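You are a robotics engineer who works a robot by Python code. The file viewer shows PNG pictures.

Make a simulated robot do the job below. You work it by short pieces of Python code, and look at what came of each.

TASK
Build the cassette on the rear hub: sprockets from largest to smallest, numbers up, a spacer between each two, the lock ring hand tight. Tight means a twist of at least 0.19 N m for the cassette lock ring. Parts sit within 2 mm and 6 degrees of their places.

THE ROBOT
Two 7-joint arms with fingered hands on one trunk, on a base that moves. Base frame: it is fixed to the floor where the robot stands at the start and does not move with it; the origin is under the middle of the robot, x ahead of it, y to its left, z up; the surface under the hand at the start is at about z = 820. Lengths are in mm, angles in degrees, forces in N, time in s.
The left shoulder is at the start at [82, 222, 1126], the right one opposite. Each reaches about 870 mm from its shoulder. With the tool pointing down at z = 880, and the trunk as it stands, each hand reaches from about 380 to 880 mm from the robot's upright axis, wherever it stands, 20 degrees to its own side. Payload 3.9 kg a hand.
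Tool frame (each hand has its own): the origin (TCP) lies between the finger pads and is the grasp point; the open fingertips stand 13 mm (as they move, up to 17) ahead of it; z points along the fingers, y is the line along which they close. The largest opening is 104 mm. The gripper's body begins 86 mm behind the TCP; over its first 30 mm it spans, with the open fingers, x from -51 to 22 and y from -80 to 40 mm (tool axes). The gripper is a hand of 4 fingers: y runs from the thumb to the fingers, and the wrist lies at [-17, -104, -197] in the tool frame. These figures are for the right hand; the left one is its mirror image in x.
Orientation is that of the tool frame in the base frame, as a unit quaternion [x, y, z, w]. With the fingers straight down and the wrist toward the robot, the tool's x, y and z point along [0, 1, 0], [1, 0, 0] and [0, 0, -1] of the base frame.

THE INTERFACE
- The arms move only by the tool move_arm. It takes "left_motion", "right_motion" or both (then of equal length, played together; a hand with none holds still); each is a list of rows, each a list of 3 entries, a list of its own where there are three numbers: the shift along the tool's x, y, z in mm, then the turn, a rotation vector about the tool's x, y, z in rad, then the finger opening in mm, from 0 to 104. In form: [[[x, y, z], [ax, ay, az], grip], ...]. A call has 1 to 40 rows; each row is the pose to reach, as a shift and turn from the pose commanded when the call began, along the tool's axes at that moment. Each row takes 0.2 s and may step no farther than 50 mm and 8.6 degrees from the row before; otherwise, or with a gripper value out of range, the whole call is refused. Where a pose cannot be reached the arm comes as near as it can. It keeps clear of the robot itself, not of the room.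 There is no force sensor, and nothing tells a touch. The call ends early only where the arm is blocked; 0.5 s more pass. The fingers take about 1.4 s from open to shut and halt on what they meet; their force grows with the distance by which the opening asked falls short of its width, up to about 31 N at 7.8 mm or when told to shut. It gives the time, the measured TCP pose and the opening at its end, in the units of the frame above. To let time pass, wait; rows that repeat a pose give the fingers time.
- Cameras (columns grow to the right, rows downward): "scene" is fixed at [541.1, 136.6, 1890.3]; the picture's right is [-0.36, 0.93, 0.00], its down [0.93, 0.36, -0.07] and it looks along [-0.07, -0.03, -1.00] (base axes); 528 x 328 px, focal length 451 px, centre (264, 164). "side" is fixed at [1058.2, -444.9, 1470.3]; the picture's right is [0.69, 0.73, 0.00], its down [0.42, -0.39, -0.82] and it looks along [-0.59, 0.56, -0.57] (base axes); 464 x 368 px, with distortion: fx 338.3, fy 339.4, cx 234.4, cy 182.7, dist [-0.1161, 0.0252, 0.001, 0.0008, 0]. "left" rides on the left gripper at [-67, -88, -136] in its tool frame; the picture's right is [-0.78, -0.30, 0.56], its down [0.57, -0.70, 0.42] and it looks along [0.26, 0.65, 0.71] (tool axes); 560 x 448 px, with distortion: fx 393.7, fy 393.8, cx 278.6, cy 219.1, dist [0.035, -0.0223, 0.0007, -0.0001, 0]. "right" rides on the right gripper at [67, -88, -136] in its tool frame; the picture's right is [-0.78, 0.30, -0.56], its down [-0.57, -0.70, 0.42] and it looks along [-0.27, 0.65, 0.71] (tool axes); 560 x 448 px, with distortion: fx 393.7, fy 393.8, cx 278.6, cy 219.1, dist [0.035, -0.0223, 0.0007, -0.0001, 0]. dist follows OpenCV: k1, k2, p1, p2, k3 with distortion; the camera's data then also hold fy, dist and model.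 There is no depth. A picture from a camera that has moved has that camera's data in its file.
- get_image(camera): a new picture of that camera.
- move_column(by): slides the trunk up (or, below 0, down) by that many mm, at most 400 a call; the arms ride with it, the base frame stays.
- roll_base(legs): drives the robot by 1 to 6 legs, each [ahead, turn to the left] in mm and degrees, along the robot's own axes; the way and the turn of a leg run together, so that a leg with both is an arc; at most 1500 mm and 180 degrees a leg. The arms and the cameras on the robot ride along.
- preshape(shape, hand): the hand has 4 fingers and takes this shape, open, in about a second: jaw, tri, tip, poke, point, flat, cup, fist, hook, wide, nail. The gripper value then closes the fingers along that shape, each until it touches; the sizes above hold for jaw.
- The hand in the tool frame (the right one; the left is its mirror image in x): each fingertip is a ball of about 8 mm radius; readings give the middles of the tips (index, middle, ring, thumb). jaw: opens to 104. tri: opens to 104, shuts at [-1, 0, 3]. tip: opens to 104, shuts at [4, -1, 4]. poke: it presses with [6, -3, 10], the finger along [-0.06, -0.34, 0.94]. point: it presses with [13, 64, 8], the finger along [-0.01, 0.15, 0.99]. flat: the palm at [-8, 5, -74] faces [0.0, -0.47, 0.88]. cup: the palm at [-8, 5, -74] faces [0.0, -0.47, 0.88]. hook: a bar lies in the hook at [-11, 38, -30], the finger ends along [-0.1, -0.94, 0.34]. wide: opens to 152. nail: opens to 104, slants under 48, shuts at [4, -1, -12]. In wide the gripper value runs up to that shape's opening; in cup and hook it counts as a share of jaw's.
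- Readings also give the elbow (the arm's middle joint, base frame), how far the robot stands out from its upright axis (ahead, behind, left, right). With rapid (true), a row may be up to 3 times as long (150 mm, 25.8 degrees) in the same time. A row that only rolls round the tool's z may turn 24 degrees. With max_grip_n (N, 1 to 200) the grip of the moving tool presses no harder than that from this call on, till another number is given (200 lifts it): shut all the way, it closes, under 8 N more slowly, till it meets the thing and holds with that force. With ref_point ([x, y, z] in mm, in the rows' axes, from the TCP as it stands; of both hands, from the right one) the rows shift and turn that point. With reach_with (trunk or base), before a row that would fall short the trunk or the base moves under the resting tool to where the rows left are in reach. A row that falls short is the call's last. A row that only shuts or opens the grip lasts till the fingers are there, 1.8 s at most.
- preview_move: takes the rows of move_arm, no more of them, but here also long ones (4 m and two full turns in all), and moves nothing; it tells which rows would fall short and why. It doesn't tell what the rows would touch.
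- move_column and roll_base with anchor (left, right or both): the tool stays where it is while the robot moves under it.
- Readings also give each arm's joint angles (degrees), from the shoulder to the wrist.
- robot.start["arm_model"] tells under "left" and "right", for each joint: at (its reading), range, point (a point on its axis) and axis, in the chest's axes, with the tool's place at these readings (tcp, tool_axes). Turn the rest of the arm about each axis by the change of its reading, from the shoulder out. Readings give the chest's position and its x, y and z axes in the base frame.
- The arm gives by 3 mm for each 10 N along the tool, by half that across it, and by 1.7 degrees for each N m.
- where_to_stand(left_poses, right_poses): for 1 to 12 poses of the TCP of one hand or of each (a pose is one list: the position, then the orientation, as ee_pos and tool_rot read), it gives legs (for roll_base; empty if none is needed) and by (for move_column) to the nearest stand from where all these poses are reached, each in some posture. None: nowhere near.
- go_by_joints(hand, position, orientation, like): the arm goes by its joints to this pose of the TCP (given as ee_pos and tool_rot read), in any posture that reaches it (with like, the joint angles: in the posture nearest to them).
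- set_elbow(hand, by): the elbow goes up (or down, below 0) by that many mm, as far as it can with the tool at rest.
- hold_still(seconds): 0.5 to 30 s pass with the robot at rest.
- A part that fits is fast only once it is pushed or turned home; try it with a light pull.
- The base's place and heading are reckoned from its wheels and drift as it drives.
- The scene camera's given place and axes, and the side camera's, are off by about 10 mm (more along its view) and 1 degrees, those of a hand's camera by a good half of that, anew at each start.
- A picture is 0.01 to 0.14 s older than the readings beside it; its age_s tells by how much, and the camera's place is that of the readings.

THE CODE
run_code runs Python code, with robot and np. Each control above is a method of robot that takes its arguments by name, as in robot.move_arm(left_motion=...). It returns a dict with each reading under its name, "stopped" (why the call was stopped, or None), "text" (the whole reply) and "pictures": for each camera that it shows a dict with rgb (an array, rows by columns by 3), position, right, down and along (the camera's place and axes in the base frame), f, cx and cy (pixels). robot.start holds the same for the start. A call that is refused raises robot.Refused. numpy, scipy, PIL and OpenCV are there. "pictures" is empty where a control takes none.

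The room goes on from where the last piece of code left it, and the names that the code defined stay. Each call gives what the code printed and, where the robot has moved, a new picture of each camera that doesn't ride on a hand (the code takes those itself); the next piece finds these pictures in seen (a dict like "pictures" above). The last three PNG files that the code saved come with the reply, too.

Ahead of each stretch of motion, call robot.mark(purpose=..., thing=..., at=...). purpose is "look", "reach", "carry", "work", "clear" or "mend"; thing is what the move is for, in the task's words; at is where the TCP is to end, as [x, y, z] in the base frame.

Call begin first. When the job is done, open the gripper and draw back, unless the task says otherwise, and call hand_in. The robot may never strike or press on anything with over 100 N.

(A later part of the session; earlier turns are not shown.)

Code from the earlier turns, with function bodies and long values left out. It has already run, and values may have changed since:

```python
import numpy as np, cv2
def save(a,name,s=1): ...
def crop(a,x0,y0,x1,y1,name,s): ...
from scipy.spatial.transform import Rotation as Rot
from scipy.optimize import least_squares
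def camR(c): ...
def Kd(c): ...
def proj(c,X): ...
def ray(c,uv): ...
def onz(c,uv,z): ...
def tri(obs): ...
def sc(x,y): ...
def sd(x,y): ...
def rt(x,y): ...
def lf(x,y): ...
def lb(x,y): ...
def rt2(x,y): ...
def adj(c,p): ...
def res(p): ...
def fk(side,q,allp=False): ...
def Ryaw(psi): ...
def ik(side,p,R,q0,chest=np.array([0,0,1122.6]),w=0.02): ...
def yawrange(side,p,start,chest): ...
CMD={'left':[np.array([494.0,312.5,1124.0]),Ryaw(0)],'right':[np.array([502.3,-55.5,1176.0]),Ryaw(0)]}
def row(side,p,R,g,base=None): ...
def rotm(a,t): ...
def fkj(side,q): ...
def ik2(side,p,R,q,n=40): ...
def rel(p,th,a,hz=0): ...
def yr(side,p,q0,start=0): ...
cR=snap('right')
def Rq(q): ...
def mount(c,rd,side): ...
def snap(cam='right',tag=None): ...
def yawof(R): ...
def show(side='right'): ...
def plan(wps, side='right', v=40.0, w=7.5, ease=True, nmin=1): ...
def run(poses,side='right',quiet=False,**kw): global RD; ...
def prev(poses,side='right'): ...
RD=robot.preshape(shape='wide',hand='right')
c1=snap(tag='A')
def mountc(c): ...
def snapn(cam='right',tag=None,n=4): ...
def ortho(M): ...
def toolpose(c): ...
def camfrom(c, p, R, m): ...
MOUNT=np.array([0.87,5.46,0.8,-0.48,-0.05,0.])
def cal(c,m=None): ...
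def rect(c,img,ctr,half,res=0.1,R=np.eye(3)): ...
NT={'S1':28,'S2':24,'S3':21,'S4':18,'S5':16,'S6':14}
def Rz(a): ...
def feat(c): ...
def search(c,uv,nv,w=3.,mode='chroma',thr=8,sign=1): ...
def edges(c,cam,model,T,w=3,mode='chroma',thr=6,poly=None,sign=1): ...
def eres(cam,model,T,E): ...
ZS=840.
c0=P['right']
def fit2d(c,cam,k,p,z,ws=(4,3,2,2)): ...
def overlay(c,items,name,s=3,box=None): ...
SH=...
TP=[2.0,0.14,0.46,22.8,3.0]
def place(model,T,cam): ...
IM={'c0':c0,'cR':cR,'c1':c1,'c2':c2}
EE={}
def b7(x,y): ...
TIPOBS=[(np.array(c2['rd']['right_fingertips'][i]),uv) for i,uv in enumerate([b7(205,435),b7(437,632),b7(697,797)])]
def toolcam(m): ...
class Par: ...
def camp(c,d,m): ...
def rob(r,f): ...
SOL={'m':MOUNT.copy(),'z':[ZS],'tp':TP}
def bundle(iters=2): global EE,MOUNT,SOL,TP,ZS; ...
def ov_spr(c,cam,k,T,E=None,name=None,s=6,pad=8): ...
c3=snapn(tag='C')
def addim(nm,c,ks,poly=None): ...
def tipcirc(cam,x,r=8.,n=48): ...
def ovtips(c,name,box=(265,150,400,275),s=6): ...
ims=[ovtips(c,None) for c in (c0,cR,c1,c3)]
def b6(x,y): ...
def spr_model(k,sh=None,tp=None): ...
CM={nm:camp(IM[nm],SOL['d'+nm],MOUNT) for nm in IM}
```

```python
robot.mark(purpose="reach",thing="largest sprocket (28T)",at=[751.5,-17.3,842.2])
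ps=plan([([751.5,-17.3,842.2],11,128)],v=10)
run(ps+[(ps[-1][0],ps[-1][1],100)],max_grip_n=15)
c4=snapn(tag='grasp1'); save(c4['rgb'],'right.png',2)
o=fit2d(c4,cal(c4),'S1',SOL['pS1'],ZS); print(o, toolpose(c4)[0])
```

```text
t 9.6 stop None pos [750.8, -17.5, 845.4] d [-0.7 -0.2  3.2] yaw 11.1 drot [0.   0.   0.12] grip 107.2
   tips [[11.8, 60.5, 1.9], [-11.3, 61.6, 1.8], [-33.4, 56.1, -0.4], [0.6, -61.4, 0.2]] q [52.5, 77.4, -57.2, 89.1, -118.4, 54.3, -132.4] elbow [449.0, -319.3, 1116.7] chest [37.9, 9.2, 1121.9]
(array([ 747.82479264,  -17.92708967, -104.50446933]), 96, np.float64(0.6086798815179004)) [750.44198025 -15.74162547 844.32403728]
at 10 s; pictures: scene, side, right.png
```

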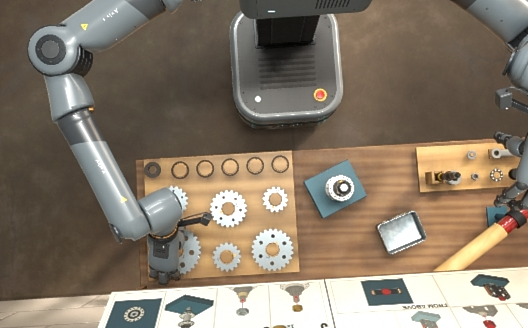

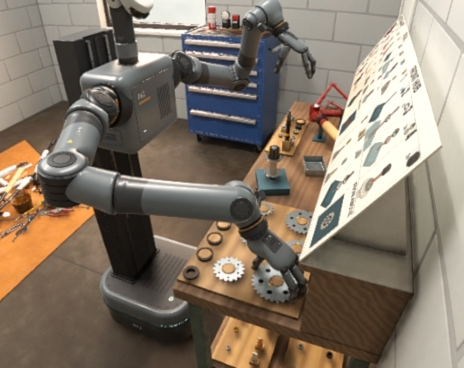

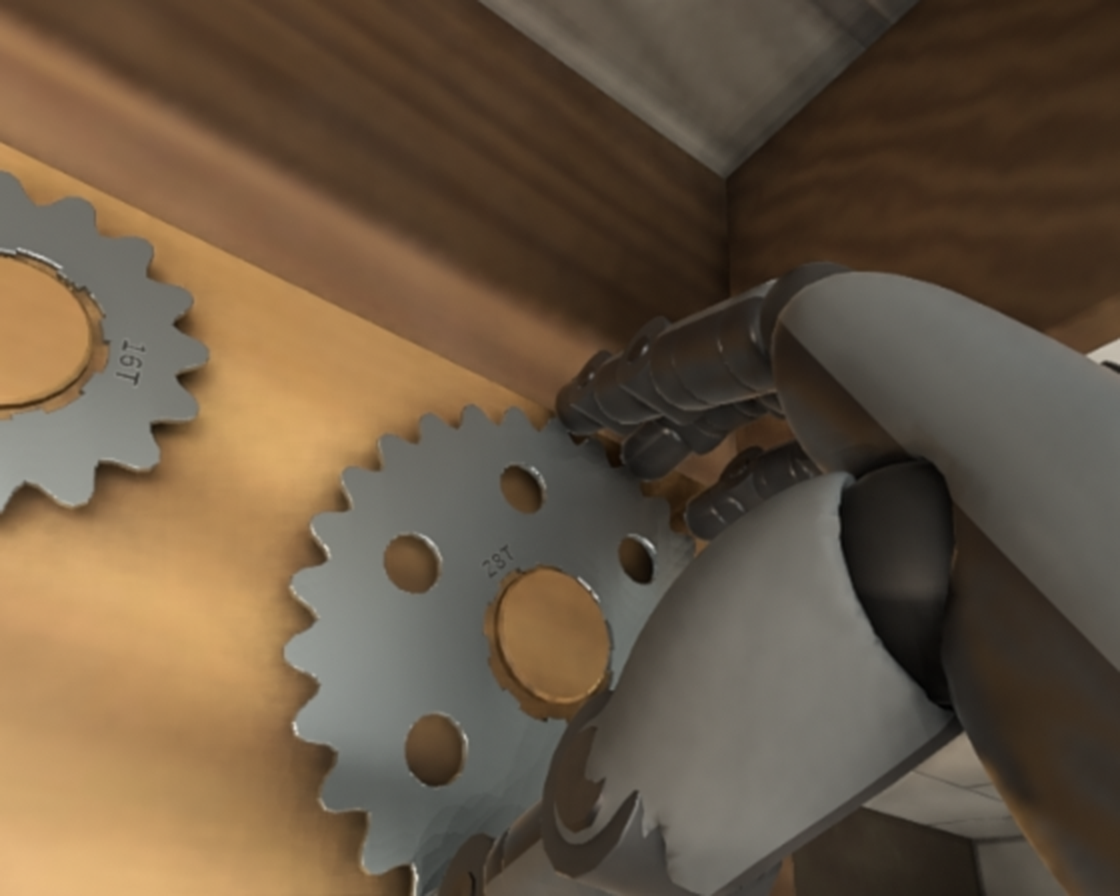

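```python
def Tof(p): return (np.array(p[:3]),Rot.from_rotvec(np.radians([p[3],p[4],0])).as_matrix()@Rz(p[5]))
def fit6(c,cam,k,p,ws=(5,4,3,2,2),poly=None,mode='chroma',prior=None,md=None,thr=6):
    md=md or spr_model(k); p=np.array(p,float)
    for w in ws:
        E=edges(c,cam,md,Tof(p),w,mode,thr,poly)
        def f(q):
            r=rob(eres(cam,md,Tof(q),E)/.3,1)
            return r if prior is None else np.r_[r,(q-prior[0])/prior[1]]
        s=least_squares(f,p); p=s.x
    e=eres(cam,md,Tof(p),E)
    return p,E,np.median(np.abs(e)),np.sqrt(np.diag(np.linalg.pinv(s.jac.T@s.jac)))
HAND=np.array([[560,180],[430,125],[360,140],[272,185],[272,225],[310,250],[335,285],[300,335],[272,360],[262,395],[215,415],[200,448],[560,448]],np.float32)
p,E,e,sdv=fit6(c4,cal(c4),'S1',[749,-17.5,843,0,0,-104.5]); print(p.round(2),len(E['idx']),e,sdv.round(2))
ov_spr(c4,cal(c4),'S1',Tof(p),E,'a.png',5,20)
p5=fit6(c4,cal(c4),'S5',np.r_[SOL['pS5'][:2],ZS,0,0,SOL['pS5'][2]],prior=(np.r_[SOL['pS5'][:2],ZS,0,0,SOL['pS5'][2]],np.array([5,5,5,.1,.1,1]))); print(p5[0].round(2),p5[2],p5[3].round(2))
tp_,tR=toolpose(c4); T=Tof(p)
for x in RD['right_fingertips']:
    w=tp_+tR@np.array(x); l=T[1].T@(w-T[0]); print(w.round(1),'r %.1f ang %.1f tooth frac %.2f h %.1f'%(np.hypot(*l[:2]),np.degrees(np.arctan2(l[1],l[0])),((np.degrees(np.arctan2(l[1],l[0]))-SH['S1'][4])/(360/28))%1,l[2]))
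crop(robot.get_image(camera='side')['pictures']['side']['rgb'],230,230,330,320,'b.png',10)
```

```text
[ 7.4827e+02 -1.8090e+01  8.4110e+02  1.0000e-01  4.3000e-01 -1.0454e+02] 95 0.3595566646666594 [0.09 0.04 0.18 0.16 0.12 0.05]
[ 7.1715e+02  9.9100e+01  8.4042e+02 -1.0000e-02 -1.0000e-02  1.2485e+02] 0.18444135909573178 [0.12 0.08 0.23 0.09 0.1  0.06]
[807.5   7.5 842.3] r 64.5 ang 127.9 tooth frac 0.46 h 1.7
[813.1 -14.9 842.4] r 64.9 ang 107.3 tooth frac 0.85 h 1.8
[811.9 -37.7 844.6] r 66.6 ang 87.4 tooth frac 0.31 h 4.0
[690.1 -27.  844.2] r 58.9 ang -66.8 tooth frac 0.31 h 2.7
at 10 s; pictures: a.png, b.png
```

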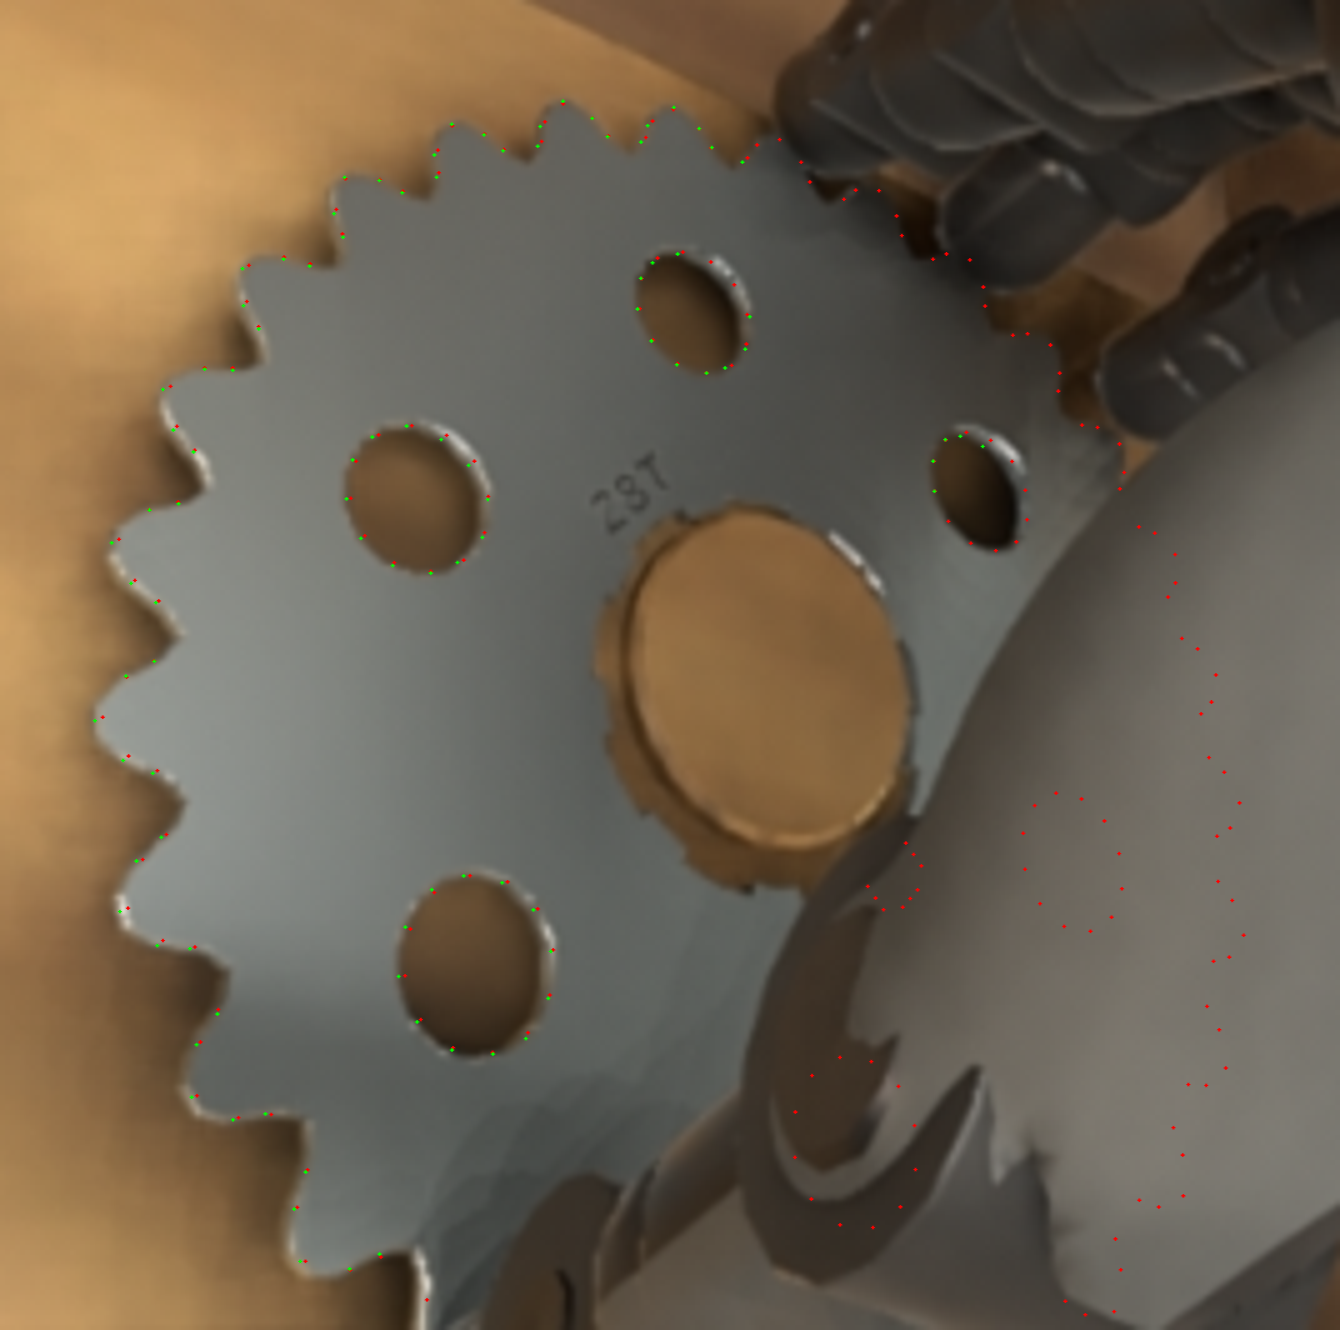

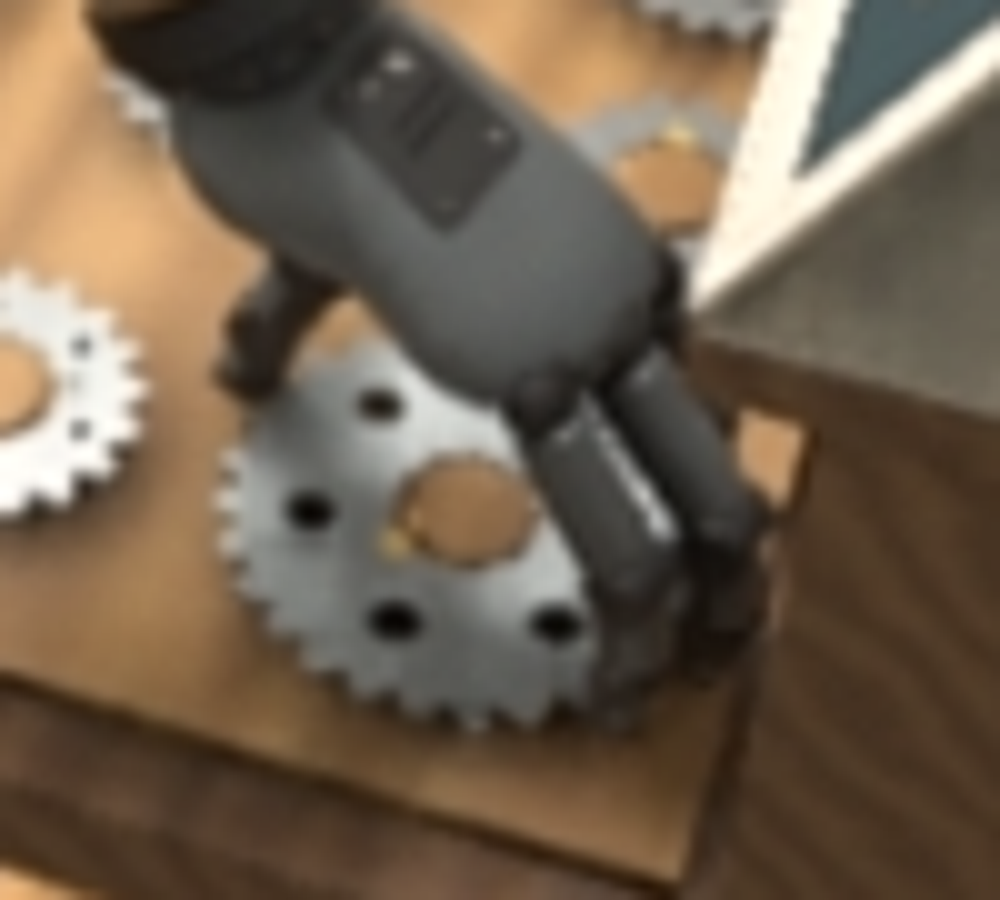

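```python
u=np.array([-0.26,0.76,0.59])
MOUNT=MOUNT+np.r_[3.6*u,0,0,0]; print(MOUNT)
robot.mark(purpose="mend",thing="largest sprocket (28T)",at=[752.8,-18,839.5])
R_=Ryaw(11)
run([([752,-17.6,842.2],R_,124),([752.8,-18,839.5],R_,124),([752.8,-18,839.5],R_,100)],max_grip_n=15)
c5=snapn(tag='grasp1b')
def tipsrel(c,T,k=None):
    tp_,tR=toolpose(c)
    for x in c['rd']['right_fingertips']:
        w=tp_+tR@np.array(x); l=T[1].T@(w-T[0]); a=np.degrees(np.arctan2(l[1],l[0]))
        print('   tip r %.1f ang %.1f h %.1f'%(np.hypot(*l[:2]),a,l[2]),'' if k is None else 'frac %.2f'%(((a-SH[k][4])/(360/NT[k]))%1))
    print('   in tool',(tR.T@(T[0]-tp_)).round(2),'axis',np.degrees(tR.T@T[1][:,2])[:2].round(2),'tool',tp_.round(2))
p,E,e,sdv=fit6(c5,cal(c5),'S1',[752,-18,840,0,0,-104.5]); print(p.round(2),len(E['idx']),e,sdv.round(2)); tipsrel(c5,Tof(p),'S1')
ov_spr(c5,cal(c5),'S1',Tof(p),E,'a.png',4,25)
q5=np.r_[SOL['pS5'][:2]+[3,0],840,0,0,SOL['pS5'][2]]
p5=fit6(c5,cal(c5),'S5',q5,prior=(q5,np.array([5,5,5,.1,.1,1]))); print(p5[0].round(2),p5[2],p5[3].round(2))
np.set_printoptions(suppress=True,linewidth=160)
```

```text
[ 2.03420209  5.91200942 -0.40440498 -0.60036124 -0.46145857  0.05964014]
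t 12.3 stop None pos [751.6, -16.7, 844.1] d [-1.2  1.3  4.6] yaw 11.1 drot [0.06 0.25 0.12] grip 84.0
   tips [[11.4, 45.0, 5.2], [-10.5, 44.9, 4.0], [-33.6, 48.1, -0.6], [-0.9, -51.0, 3.3]] q [52.5, 77.1, -57.2, 88.5, -118.1, 54.2, -132.8] elbow [448.1, -316.0, 1112.2] chest [37.8, 9.3, 1121.9]
[ 747.22  -12.91  817.08   30.64   -4.   -109.43] 32 0.8014689184563 [0.29 0.13 0.38 0.22 0.27 0.17]
   tip r 53.7 ang 136.4 h 6.7 frac 0.11
   tip r 52.8 ang 116.3 h 18.4 frac 0.55
   tip r 61.7 ang 99.6 h 33.0 frac 0.26
   tip r 43.0 ang -71.7 h 30.4 frac 0.93
   in tool [ 4.11 -4.08 26.76] axis [-27.77  -9.62] tool [752.16 -16.18 843.81]
[ 7.1997e+02  9.8430e+01  8.3917e+02  0.0000e+00 -1.0000e-02  1.2490e+02] 0.17274164799972352 [0.11 0.08 0.22 0.09 0.1  0.07]
at 12 s; pictures: scene, side, a.png
```

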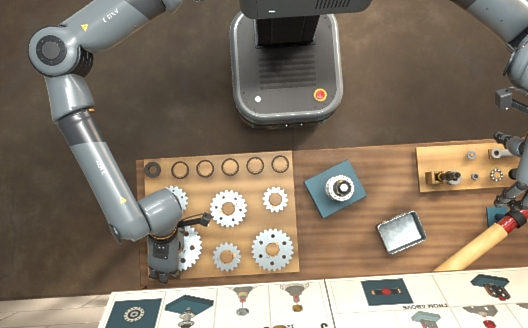

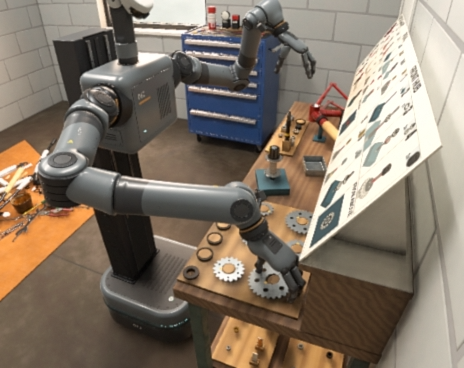

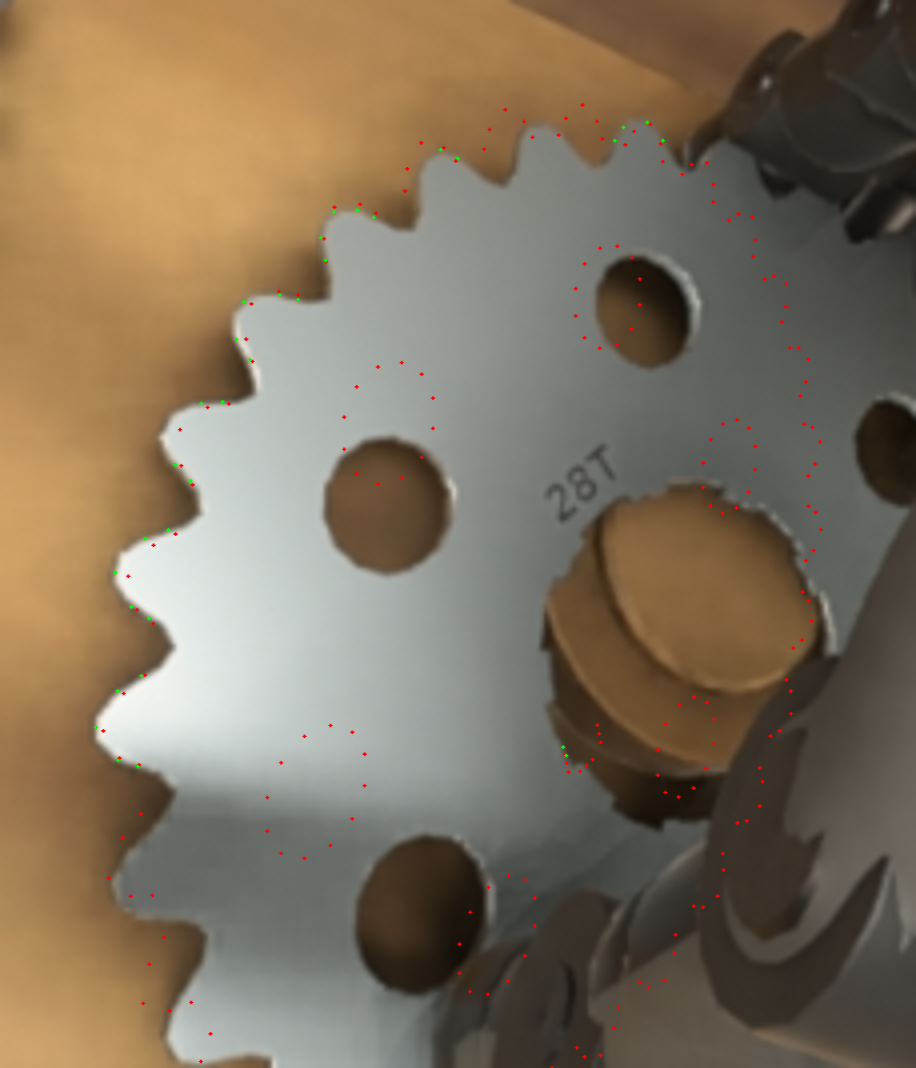

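```python
save(c5['rgb'],'right.png',2)
def pnp(cam,objs,uvs,p0):
    objs=np.array(objs,float)
    s=least_squares(lambda p:(proj(cam,Tof(p)[0]+objs@Tof(p)[1].T)-uvs).ravel(),p0); return s.x,np.abs(s.fun).max()
md=spr_model('S1'); uv=proj(cal(c5),Tof(p)[0]+md[0]@Tof(p)[1][:,:2].T); x0,y0=np.maximum(uv.min(0)-25,0).astype(int)
hp=np.array([[648,310],[389,505],[423,913],[895,450]])/4-.5+[x0,y0]
hol=lambda k,a:[SH[k][2]*np.cos(np.radians(a)),SH[k][2]*np.sin(np.radians(a)),0]
p,e=pnp(cal(c5),[hol('S1',a) for a in (150,210,270,90)],hp,[748,-18,845,0,0,-104.5]); print(p,e)
HAND2=np.array([[560,180],[430,125],[360,140],[272,165],[255,215],[310,255],[325,285],[300,335],[272,345],[262,385],[200,395],[180,448],[560,448]],np.float32)
p,E,e,sdv=fit6(c5,cal(c5),'S1',p,poly=HAND2); print(p.round(2),len(E['idx']),e,sdv.round(2)); tipsrel(c5,Tof(p),'S1')
ov_spr(c5,cal(c5),'S1',Tof(p),E,'a.png',4,25)
cs=snapn('side',n=6); crop(cs['rgb'],230,230,330,320,'b.png',10)
```

```text
[ 741.18290572  -21.11253468  840.31482448    3.5274353    -9.37078555 -102.43232272] 0.2283284664945313
[ 741.    -21.22  841.      2.19   -8.68 -102.88] 69 0.3106690325128401 [0.1  0.03 0.23 0.28 0.2  0.08]
   tip r 57.6 ang 128.3 h -11.5 frac 0.48
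   tip r 56.4 ang 106.1 h -10.2 frac 0.76
   tip r 67.3 ang 86.8 h -6.0 frac 0.26
   tip r 38.7 ang -68.8 h 5.8 frac 0.16
   in tool [ -2.8  -11.9    2.87] axis [-0.34 -9.18] tool [752.16 -16.18 843.81]
at 12 s; pictures: right.png, a.png, b.png
```

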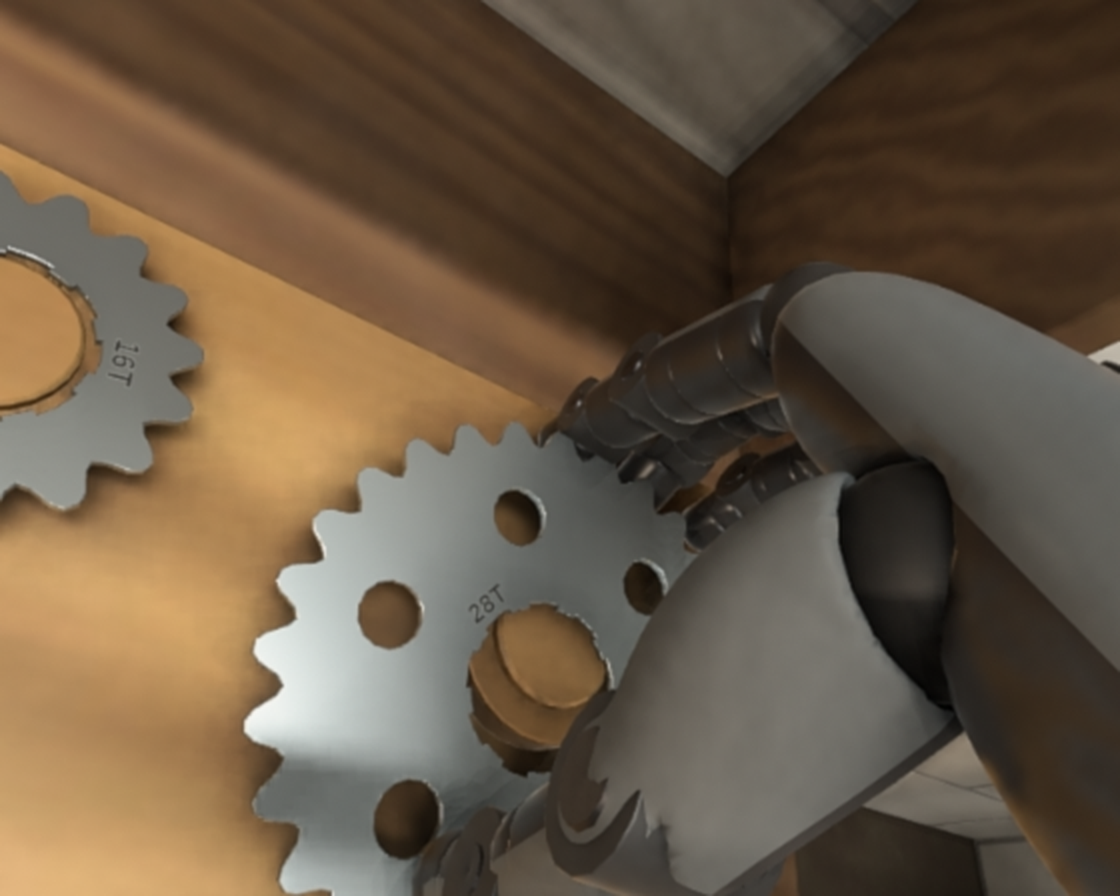

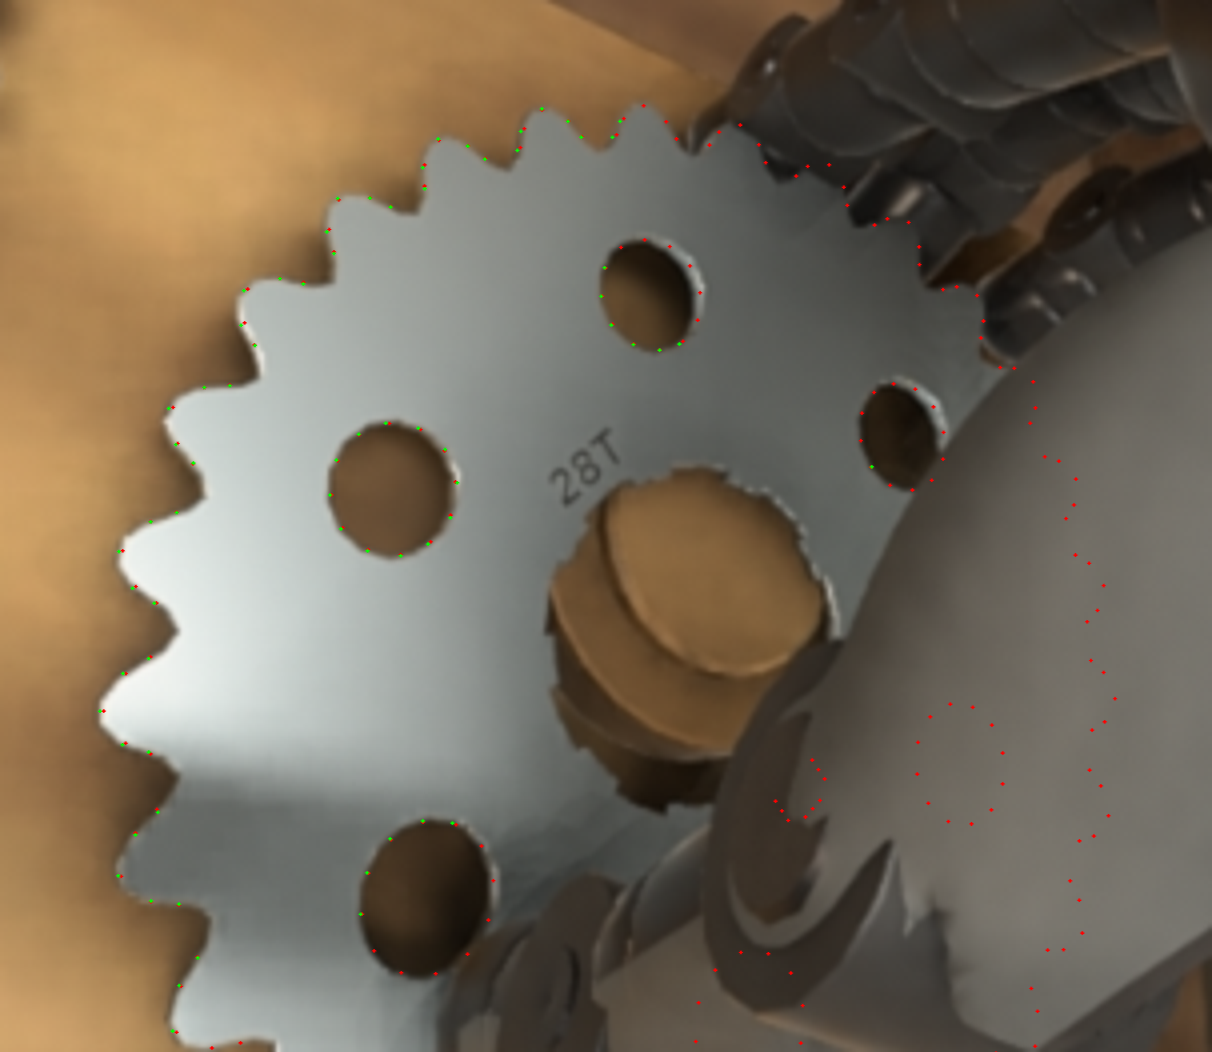

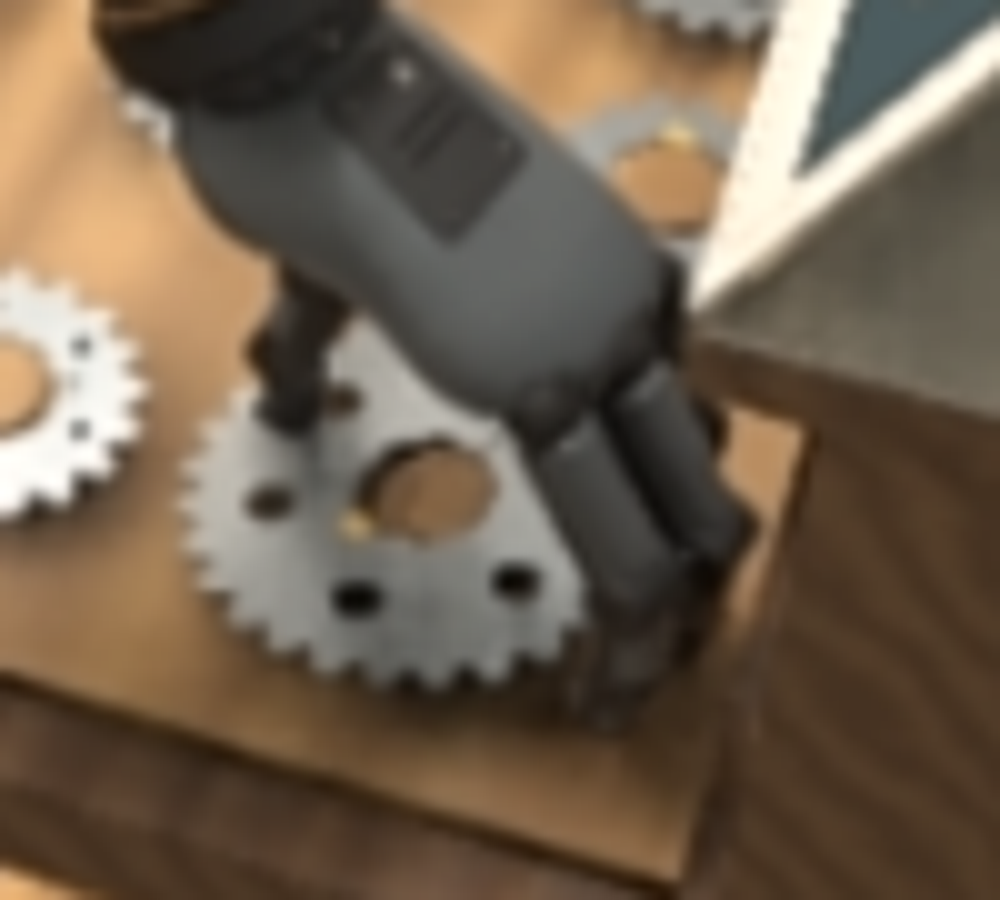

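```python
robot.mark(purpose="mend",thing="largest sprocket (28T)",at=[765,-15,842])
p0=CMD['right'][0]
run([(p0+np.array([12.4,3,2.0])*f,R_,100) for f in (.25,.5,.75,1)])
c6=snapn(tag='slide')
save(c6['rgb'],'right.png',2)
p,E,e,sdv=fit6(c6,cal(c6),'S1',p+[12.4,3,1,0,0,0],ws=(8,6,4,3,2,2),poly=HAND2); print(p.round(2),len(E['idx']),e,sdv.round(2)); tipsrel(c6,Tof(p),'S1')
ov_spr(c6,cal(c6),'S1',Tof(p),E,'a.png',4,25);
```

```text
t 14.1 stop None pos [763.4, -15.2, 842.1] d [-1.8 -0.2  0.6] yaw 11.2 drot [-0.02  0.16  0.2 ] grip 97.8
   tips [[11.7, 56.6, 3.7], [-10.6, 58.5, 3.9], [-35.5, 57.7, 1.7], [-1.0, -58.6, 2.5]] q [53.2, 75.4, -57.3, 85.2, -117.7, 53.8, -134.9] elbow [454.8, -311.7, 1112.4] chest [38.2, 9.3, 1121.9]
[ 743.17  -21.64  839.92    3.02   -8.82 -115.8 ] 52 0.2507490139984204 [0.13 0.03 0.42 0.42 0.26 0.07]
   tip r 80.0 ang 137.2 h -14.1 frac 0.18
   tip r 81.0 ang 121.3 h -14.1 frac 0.94
   tip r 86.7 ang 104.7 h -11.3 frac 0.65
   tip r 34.7 ang -56.0 h 6.2 frac 0.15
   in tool [ -2.72 -23.37   2.98] axis [-1.15 -9.35] tool [765.58 -14.44 842.84]
at 14 s; pictures: scene, side, right.png, a.png
```

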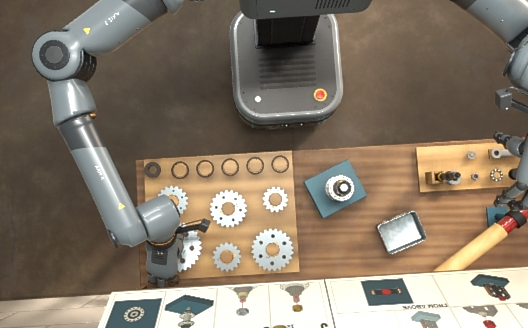

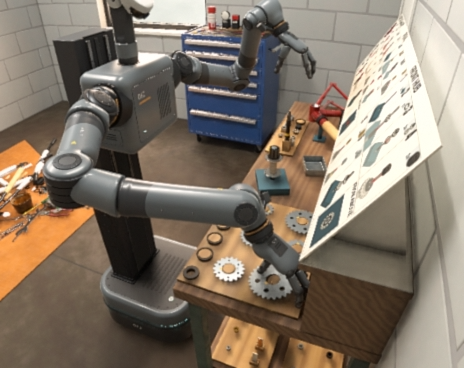

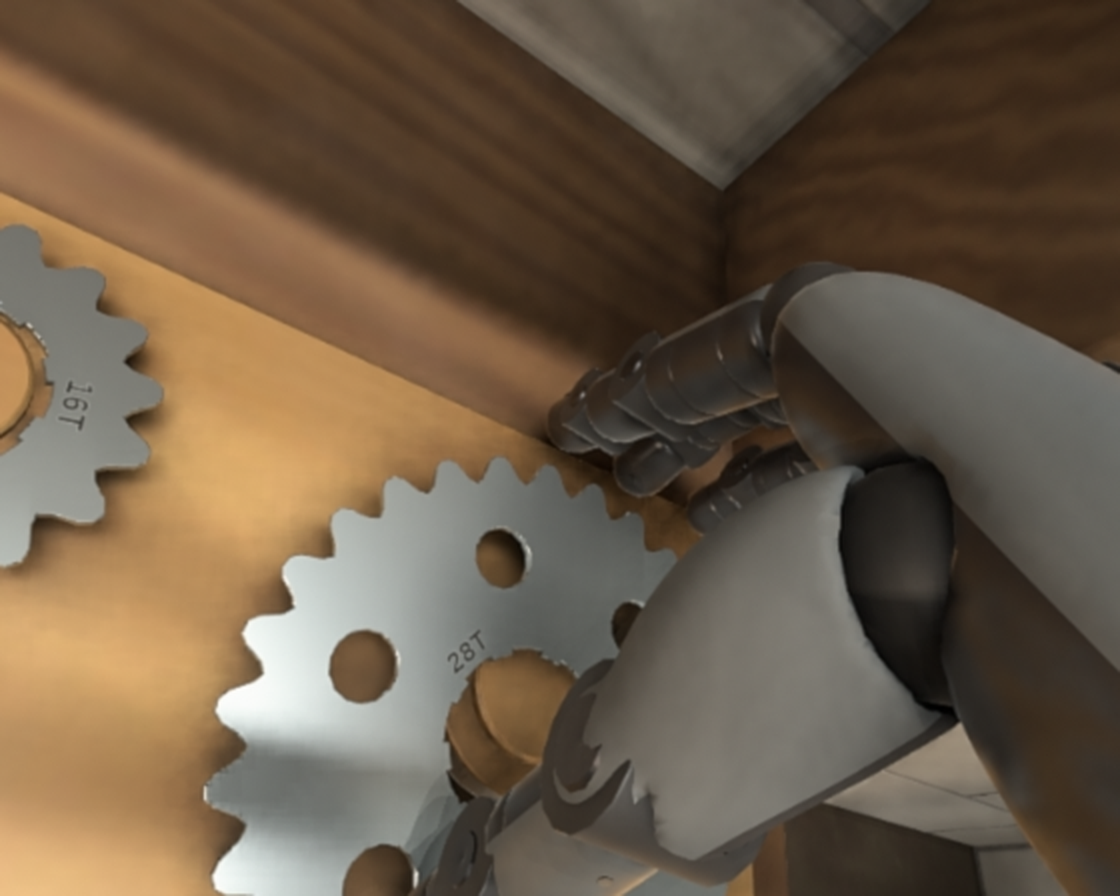

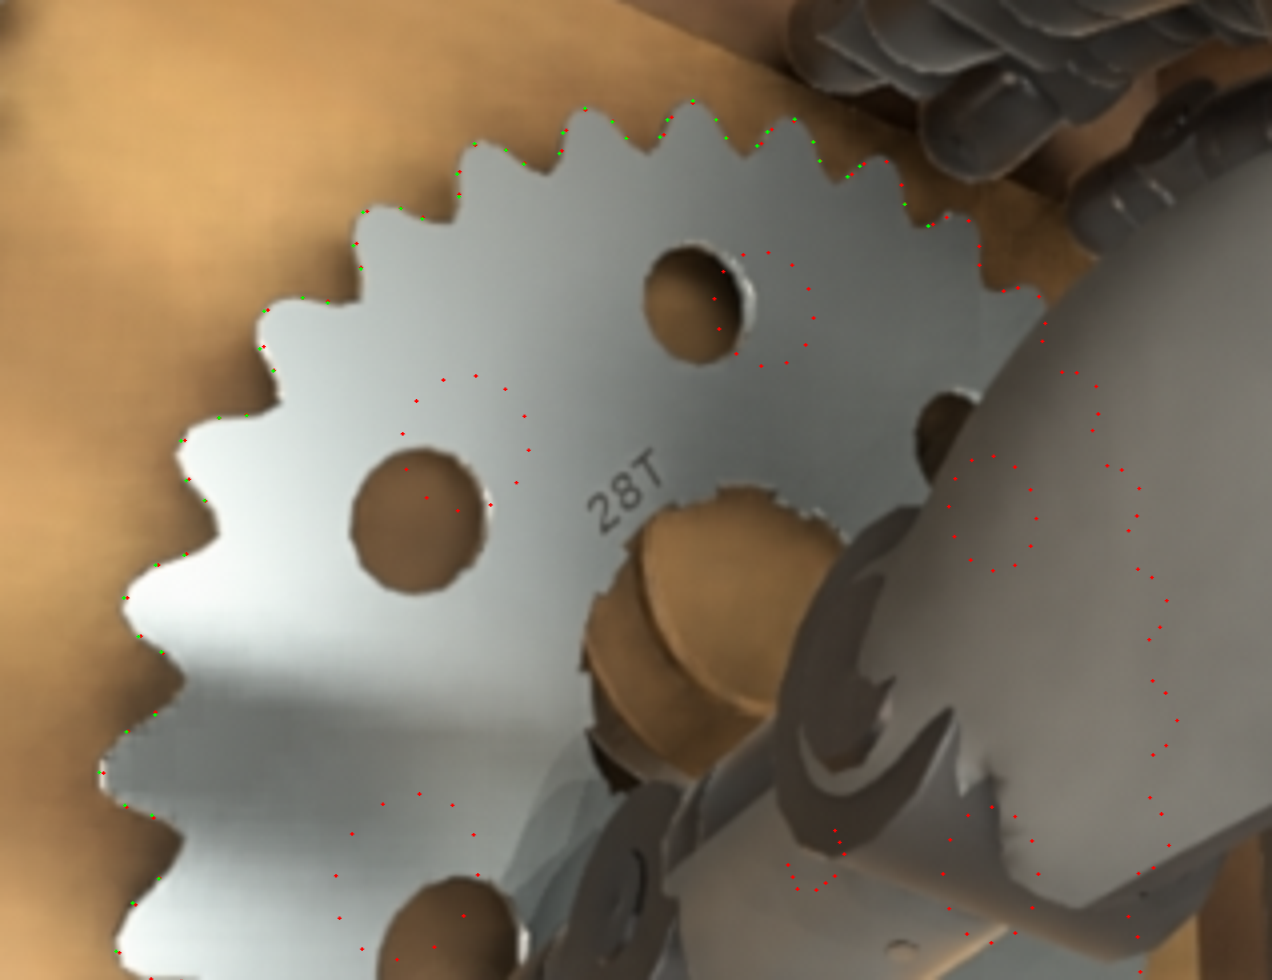

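```python
np.set_printoptions(suppress=True,linewidth=160)
def circfit(Pn):
    Pn=np.array(Pn)[:,:2]; A=np.c_[2*Pn,np.ones(len(Pn))]; s=np.linalg.lstsq(A,(Pn**2).sum(1),rcond=None)[0]; return s[:2],np.sqrt(s[2]+s[:2]@s[:2])
f2=lambda L: np.array(L)/2-.5
print('peg',circfit(onz(cal(c5),f2([(498,622),(503,660),(525,692),(560,707),(590,702)]),840)))
print('riser',circfit(onz(cal(c5),f2([(471,668),(484,708),(510,735),(540,748)]),838)))
cc=camp(c0,SOL['dc0'],MOUNT)
nt=lambda p:(round(.905*p[0]+.424*p[1],1),round(-.424*p[0]+.905*p[1],1),round(p[2],1))
for q in [(1125,390)]: print(nt(onz(cc,rt(*q),820)[0]))
print(nt(onz(cal(c6),f2([(722,187)]),820)[0]),nt(onz(cal(c3),b6(1296-810,1260-750),820)[0]))
tp_,tR=toolpose(c6)
print([nt(tp_+tR@np.array(x)) for x in RD['right_fingertips']])
print('board corner',nt(onz(cal(c3),b6(1296-810,1412-750),830)[0]))
```

```text
peg (array([753.43253868, -18.6336431 ]), np.float64(15.386554874093205))
riser (array([746.90015993, -19.07663547]), np.float64(17.357106512883224))
(np.float64(755.2), np.float64(-417.9), np.float64(820.0))
(np.float64(923.1), np.float64(-415.1), np.float64(820.0)) (np.float64(771.9), np.float64(-416.5), np.float64(820.0))
[(np.float64(744.4), np.float64(-339.9), np.float64(839.0)), (np.float64(740.9), np.float64(-362.0), np.float64(838.8)), (np.float64(734.2), np.float64(-386.0), np.float64(840.9)), (np.float64(629.6), np.float64(-324.5), np.float64(840.5))]
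board corner (np.float64(742.5), np.float64(-407.3), np.float64(830.0))
at 14 s; pictures: none, as the robot has not moved
```

```python
robot.mark(purpose="mend",thing="largest sprocket (28T)",at=[776,-11.5,839.5])
p0=CMD['right'][0].copy()
run([(p0+np.array([11.0*f,3.6*f,-2.0]),R_,100) for f in (0,.2,.45,.75,1)])
c7=snapn(tag='slide2')
save(c7['rgb'],'right.png',2)
cs=snapn('side',n=4); crop(cs['rgb'],230,230,330,320,'b.png',10)
```

```text
t 15.6 stop None pos [773.5, -12.6, 842.2] d [-2.7 -1.2  2.7] yaw 11.2 drot [-0.28  0.38  0.2 ] grip 100.1
   tips [[11.7, 56.6, 3.7], [-10.6, 58.5, 3.9], [-35.5, 57.7, 1.7], [0.0, -60.6, 0.7]] q [54.1, 73.3, -57.4, 81.9, -117.1, 54.0, -136.9] elbow [460.6, -304.8, 1108.0] chest [35.9, 8.0, 1121.4]
at 16 s; pictures: scene, side, right.png, b.png
```

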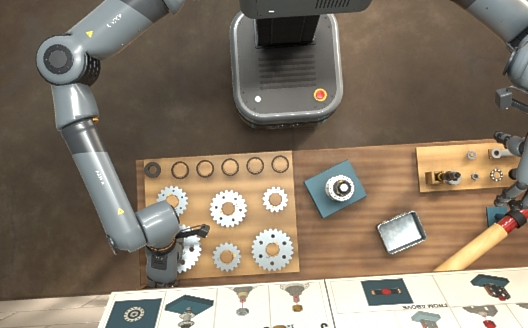

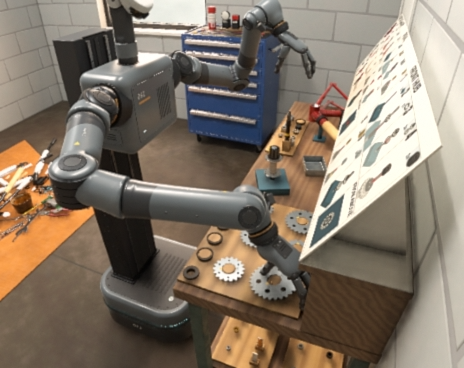

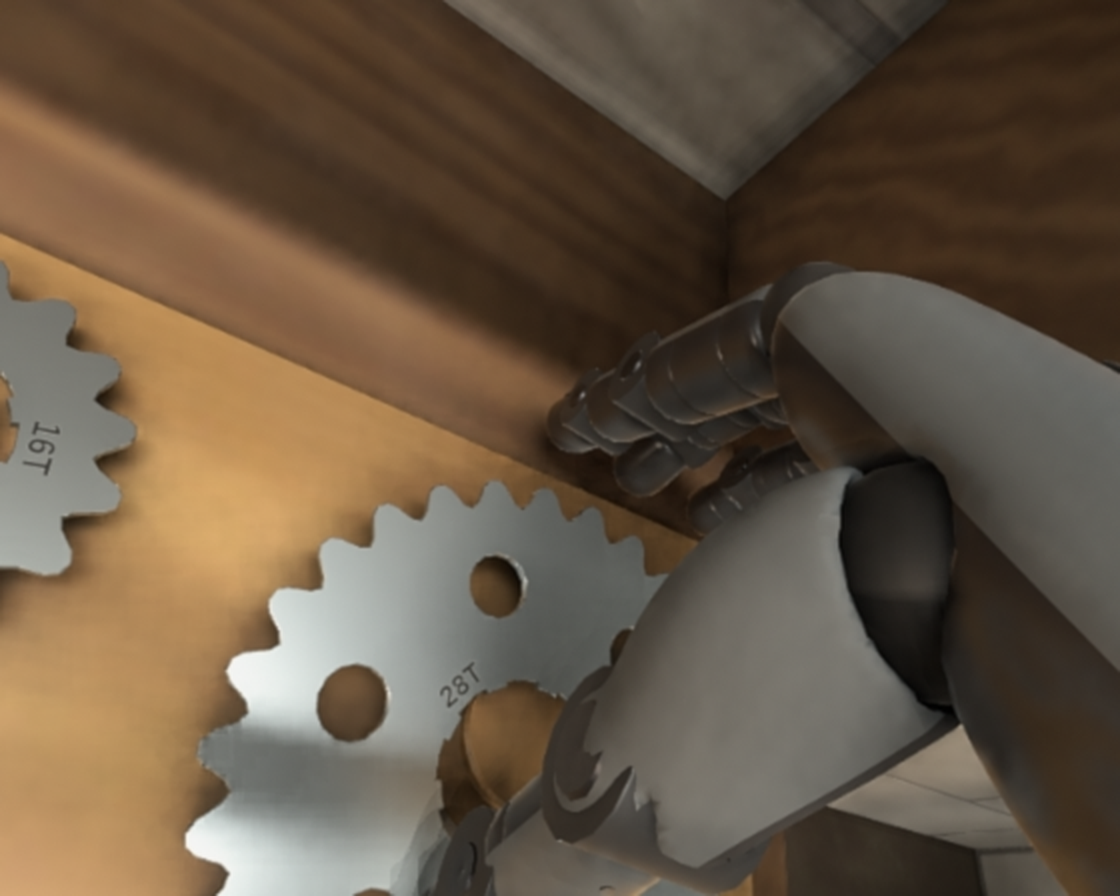

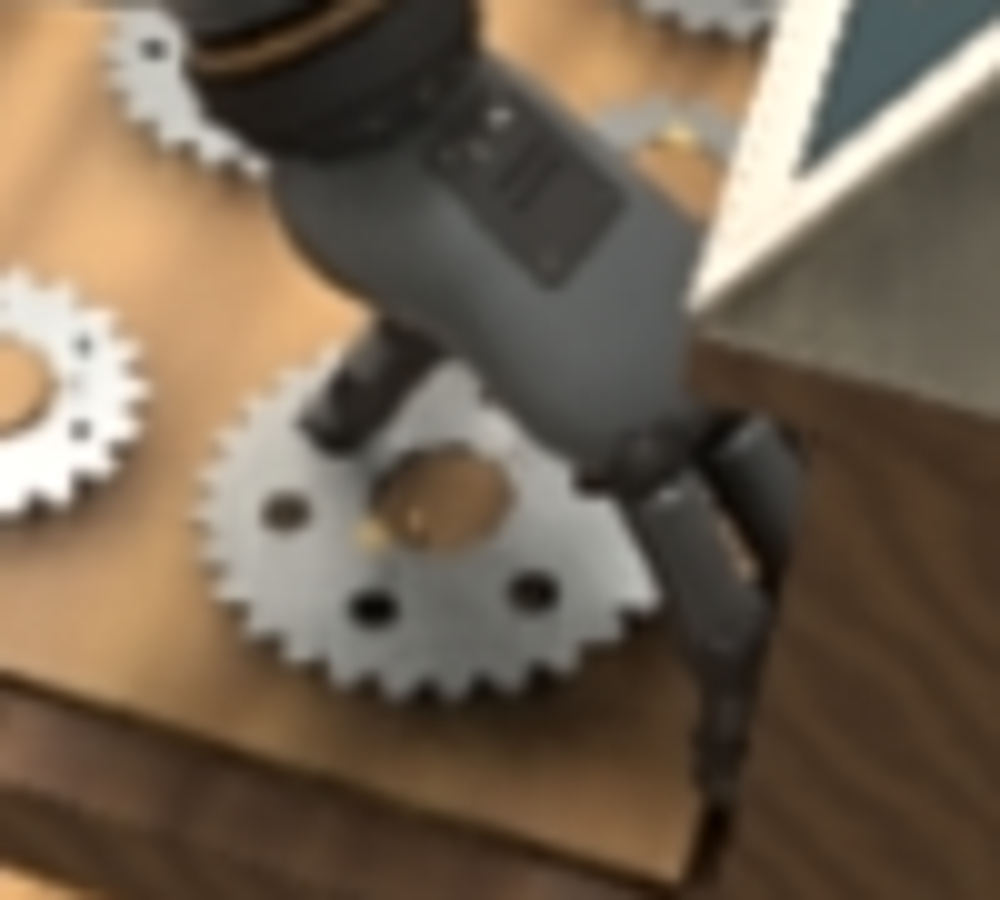

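```python
p,e=pnp(cal(c7),[hol('S1',a) for a in (150,210,90)],f2([(499,585),(353,702),(636,655)]),[745,-20,841,3,-9,-103]); print(p,e)
HAND3=np.array([[560,180],[430,125],[360,140],[268,185],[268,225],[310,255],[335,280],[300,325],[272,345],[262,385],[205,395],[185,448],[560,448]],np.float32)
p,E,e,sdv=fit6(c7,cal(c7),'S1',[746,-20.5,841,3,-9,p[5]],ws=(8,6,4,3,2,2),poly=HAND3); print(p.round(2),len(E['idx']),e,sdv.round(2)); tipsrel(c7,Tof(p),'S1')
ov_spr(c7,cal(c7),'S1',Tof(p),E,'a.png',4,25);
q5=np.r_[720.5,99,840,0,0,SOL['pS5'][2]]
for c in (c4,c5,c6,c7):
    p5=fit6(c,cal(c),'S5',q5,prior=(q5,np.array([5,5,5,.1,.1,1]))); print(p5[0].round(2),p5[2].round(2),p5[3].round(2),toolpose(c)[0].round(1),c['rd']['right_ee_pos'],c['cmd']['right'][0])
```

```text
[ 746.98810786  -21.93242628  837.95283921    2.33221243  -12.73075015 -102.42866172] 3.410605131648481e-13
[ 745.54  -21.57  840.82    2.3    -8.56 -102.8 ] 76 0.25163940335420465 [0.09 0.03 0.31 0.29 0.23 0.05]
   tip r 86.7 ang 124.3 h -16.3 frac 0.17
   tip r 87.5 ang 109.5 h -16.6 frac 0.03
   tip r 92.5 ang 93.9 h -14.1 frac 0.81
   tip r 30.0 ang -73.2 h 5.8 frac 0.82
   in tool [ -3.75 -30.28   1.58] axis [-0.59 -9.3 ] tool [774.52 -11.97 842.14]
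[720.01  98.71 838.3   -0.01  -0.01 124.85] 0.18 [0.12 0.08 0.23 0.09 0.1  0.06] [750.4 -15.7 844.3] [750.8, -17.5, 845.4] [751.5 -17.3 842.2]
[719.97  98.43 839.17   0.    -0.01 124.9 ] 0.17 [0.11 0.08 0.22 0.09 0.1  0.07] [752.2 -16.2 843.8] [751.6, -16.7, 844.1] [752.8 -18.  839.5]
[721.28  98.25 838.7    0.01  -0.01 124.85] 0.25 [0.12 0.09 0.26 0.1  0.1  0.08] [765.6 -14.4 842.8] [763.4, -15.2, 842.1] [765.2 -15.  841.5]
[720.55  97.41 838.85  -0.    -0.   124.87] 0.27 [0.12 0.1  0.29 0.1  0.1  0.1 ] [774.5 -12.  842.1] [773.5, -12.6, 842.2] [776.2 -11.4 839.5]
at 16 s; pictures: a.png
```

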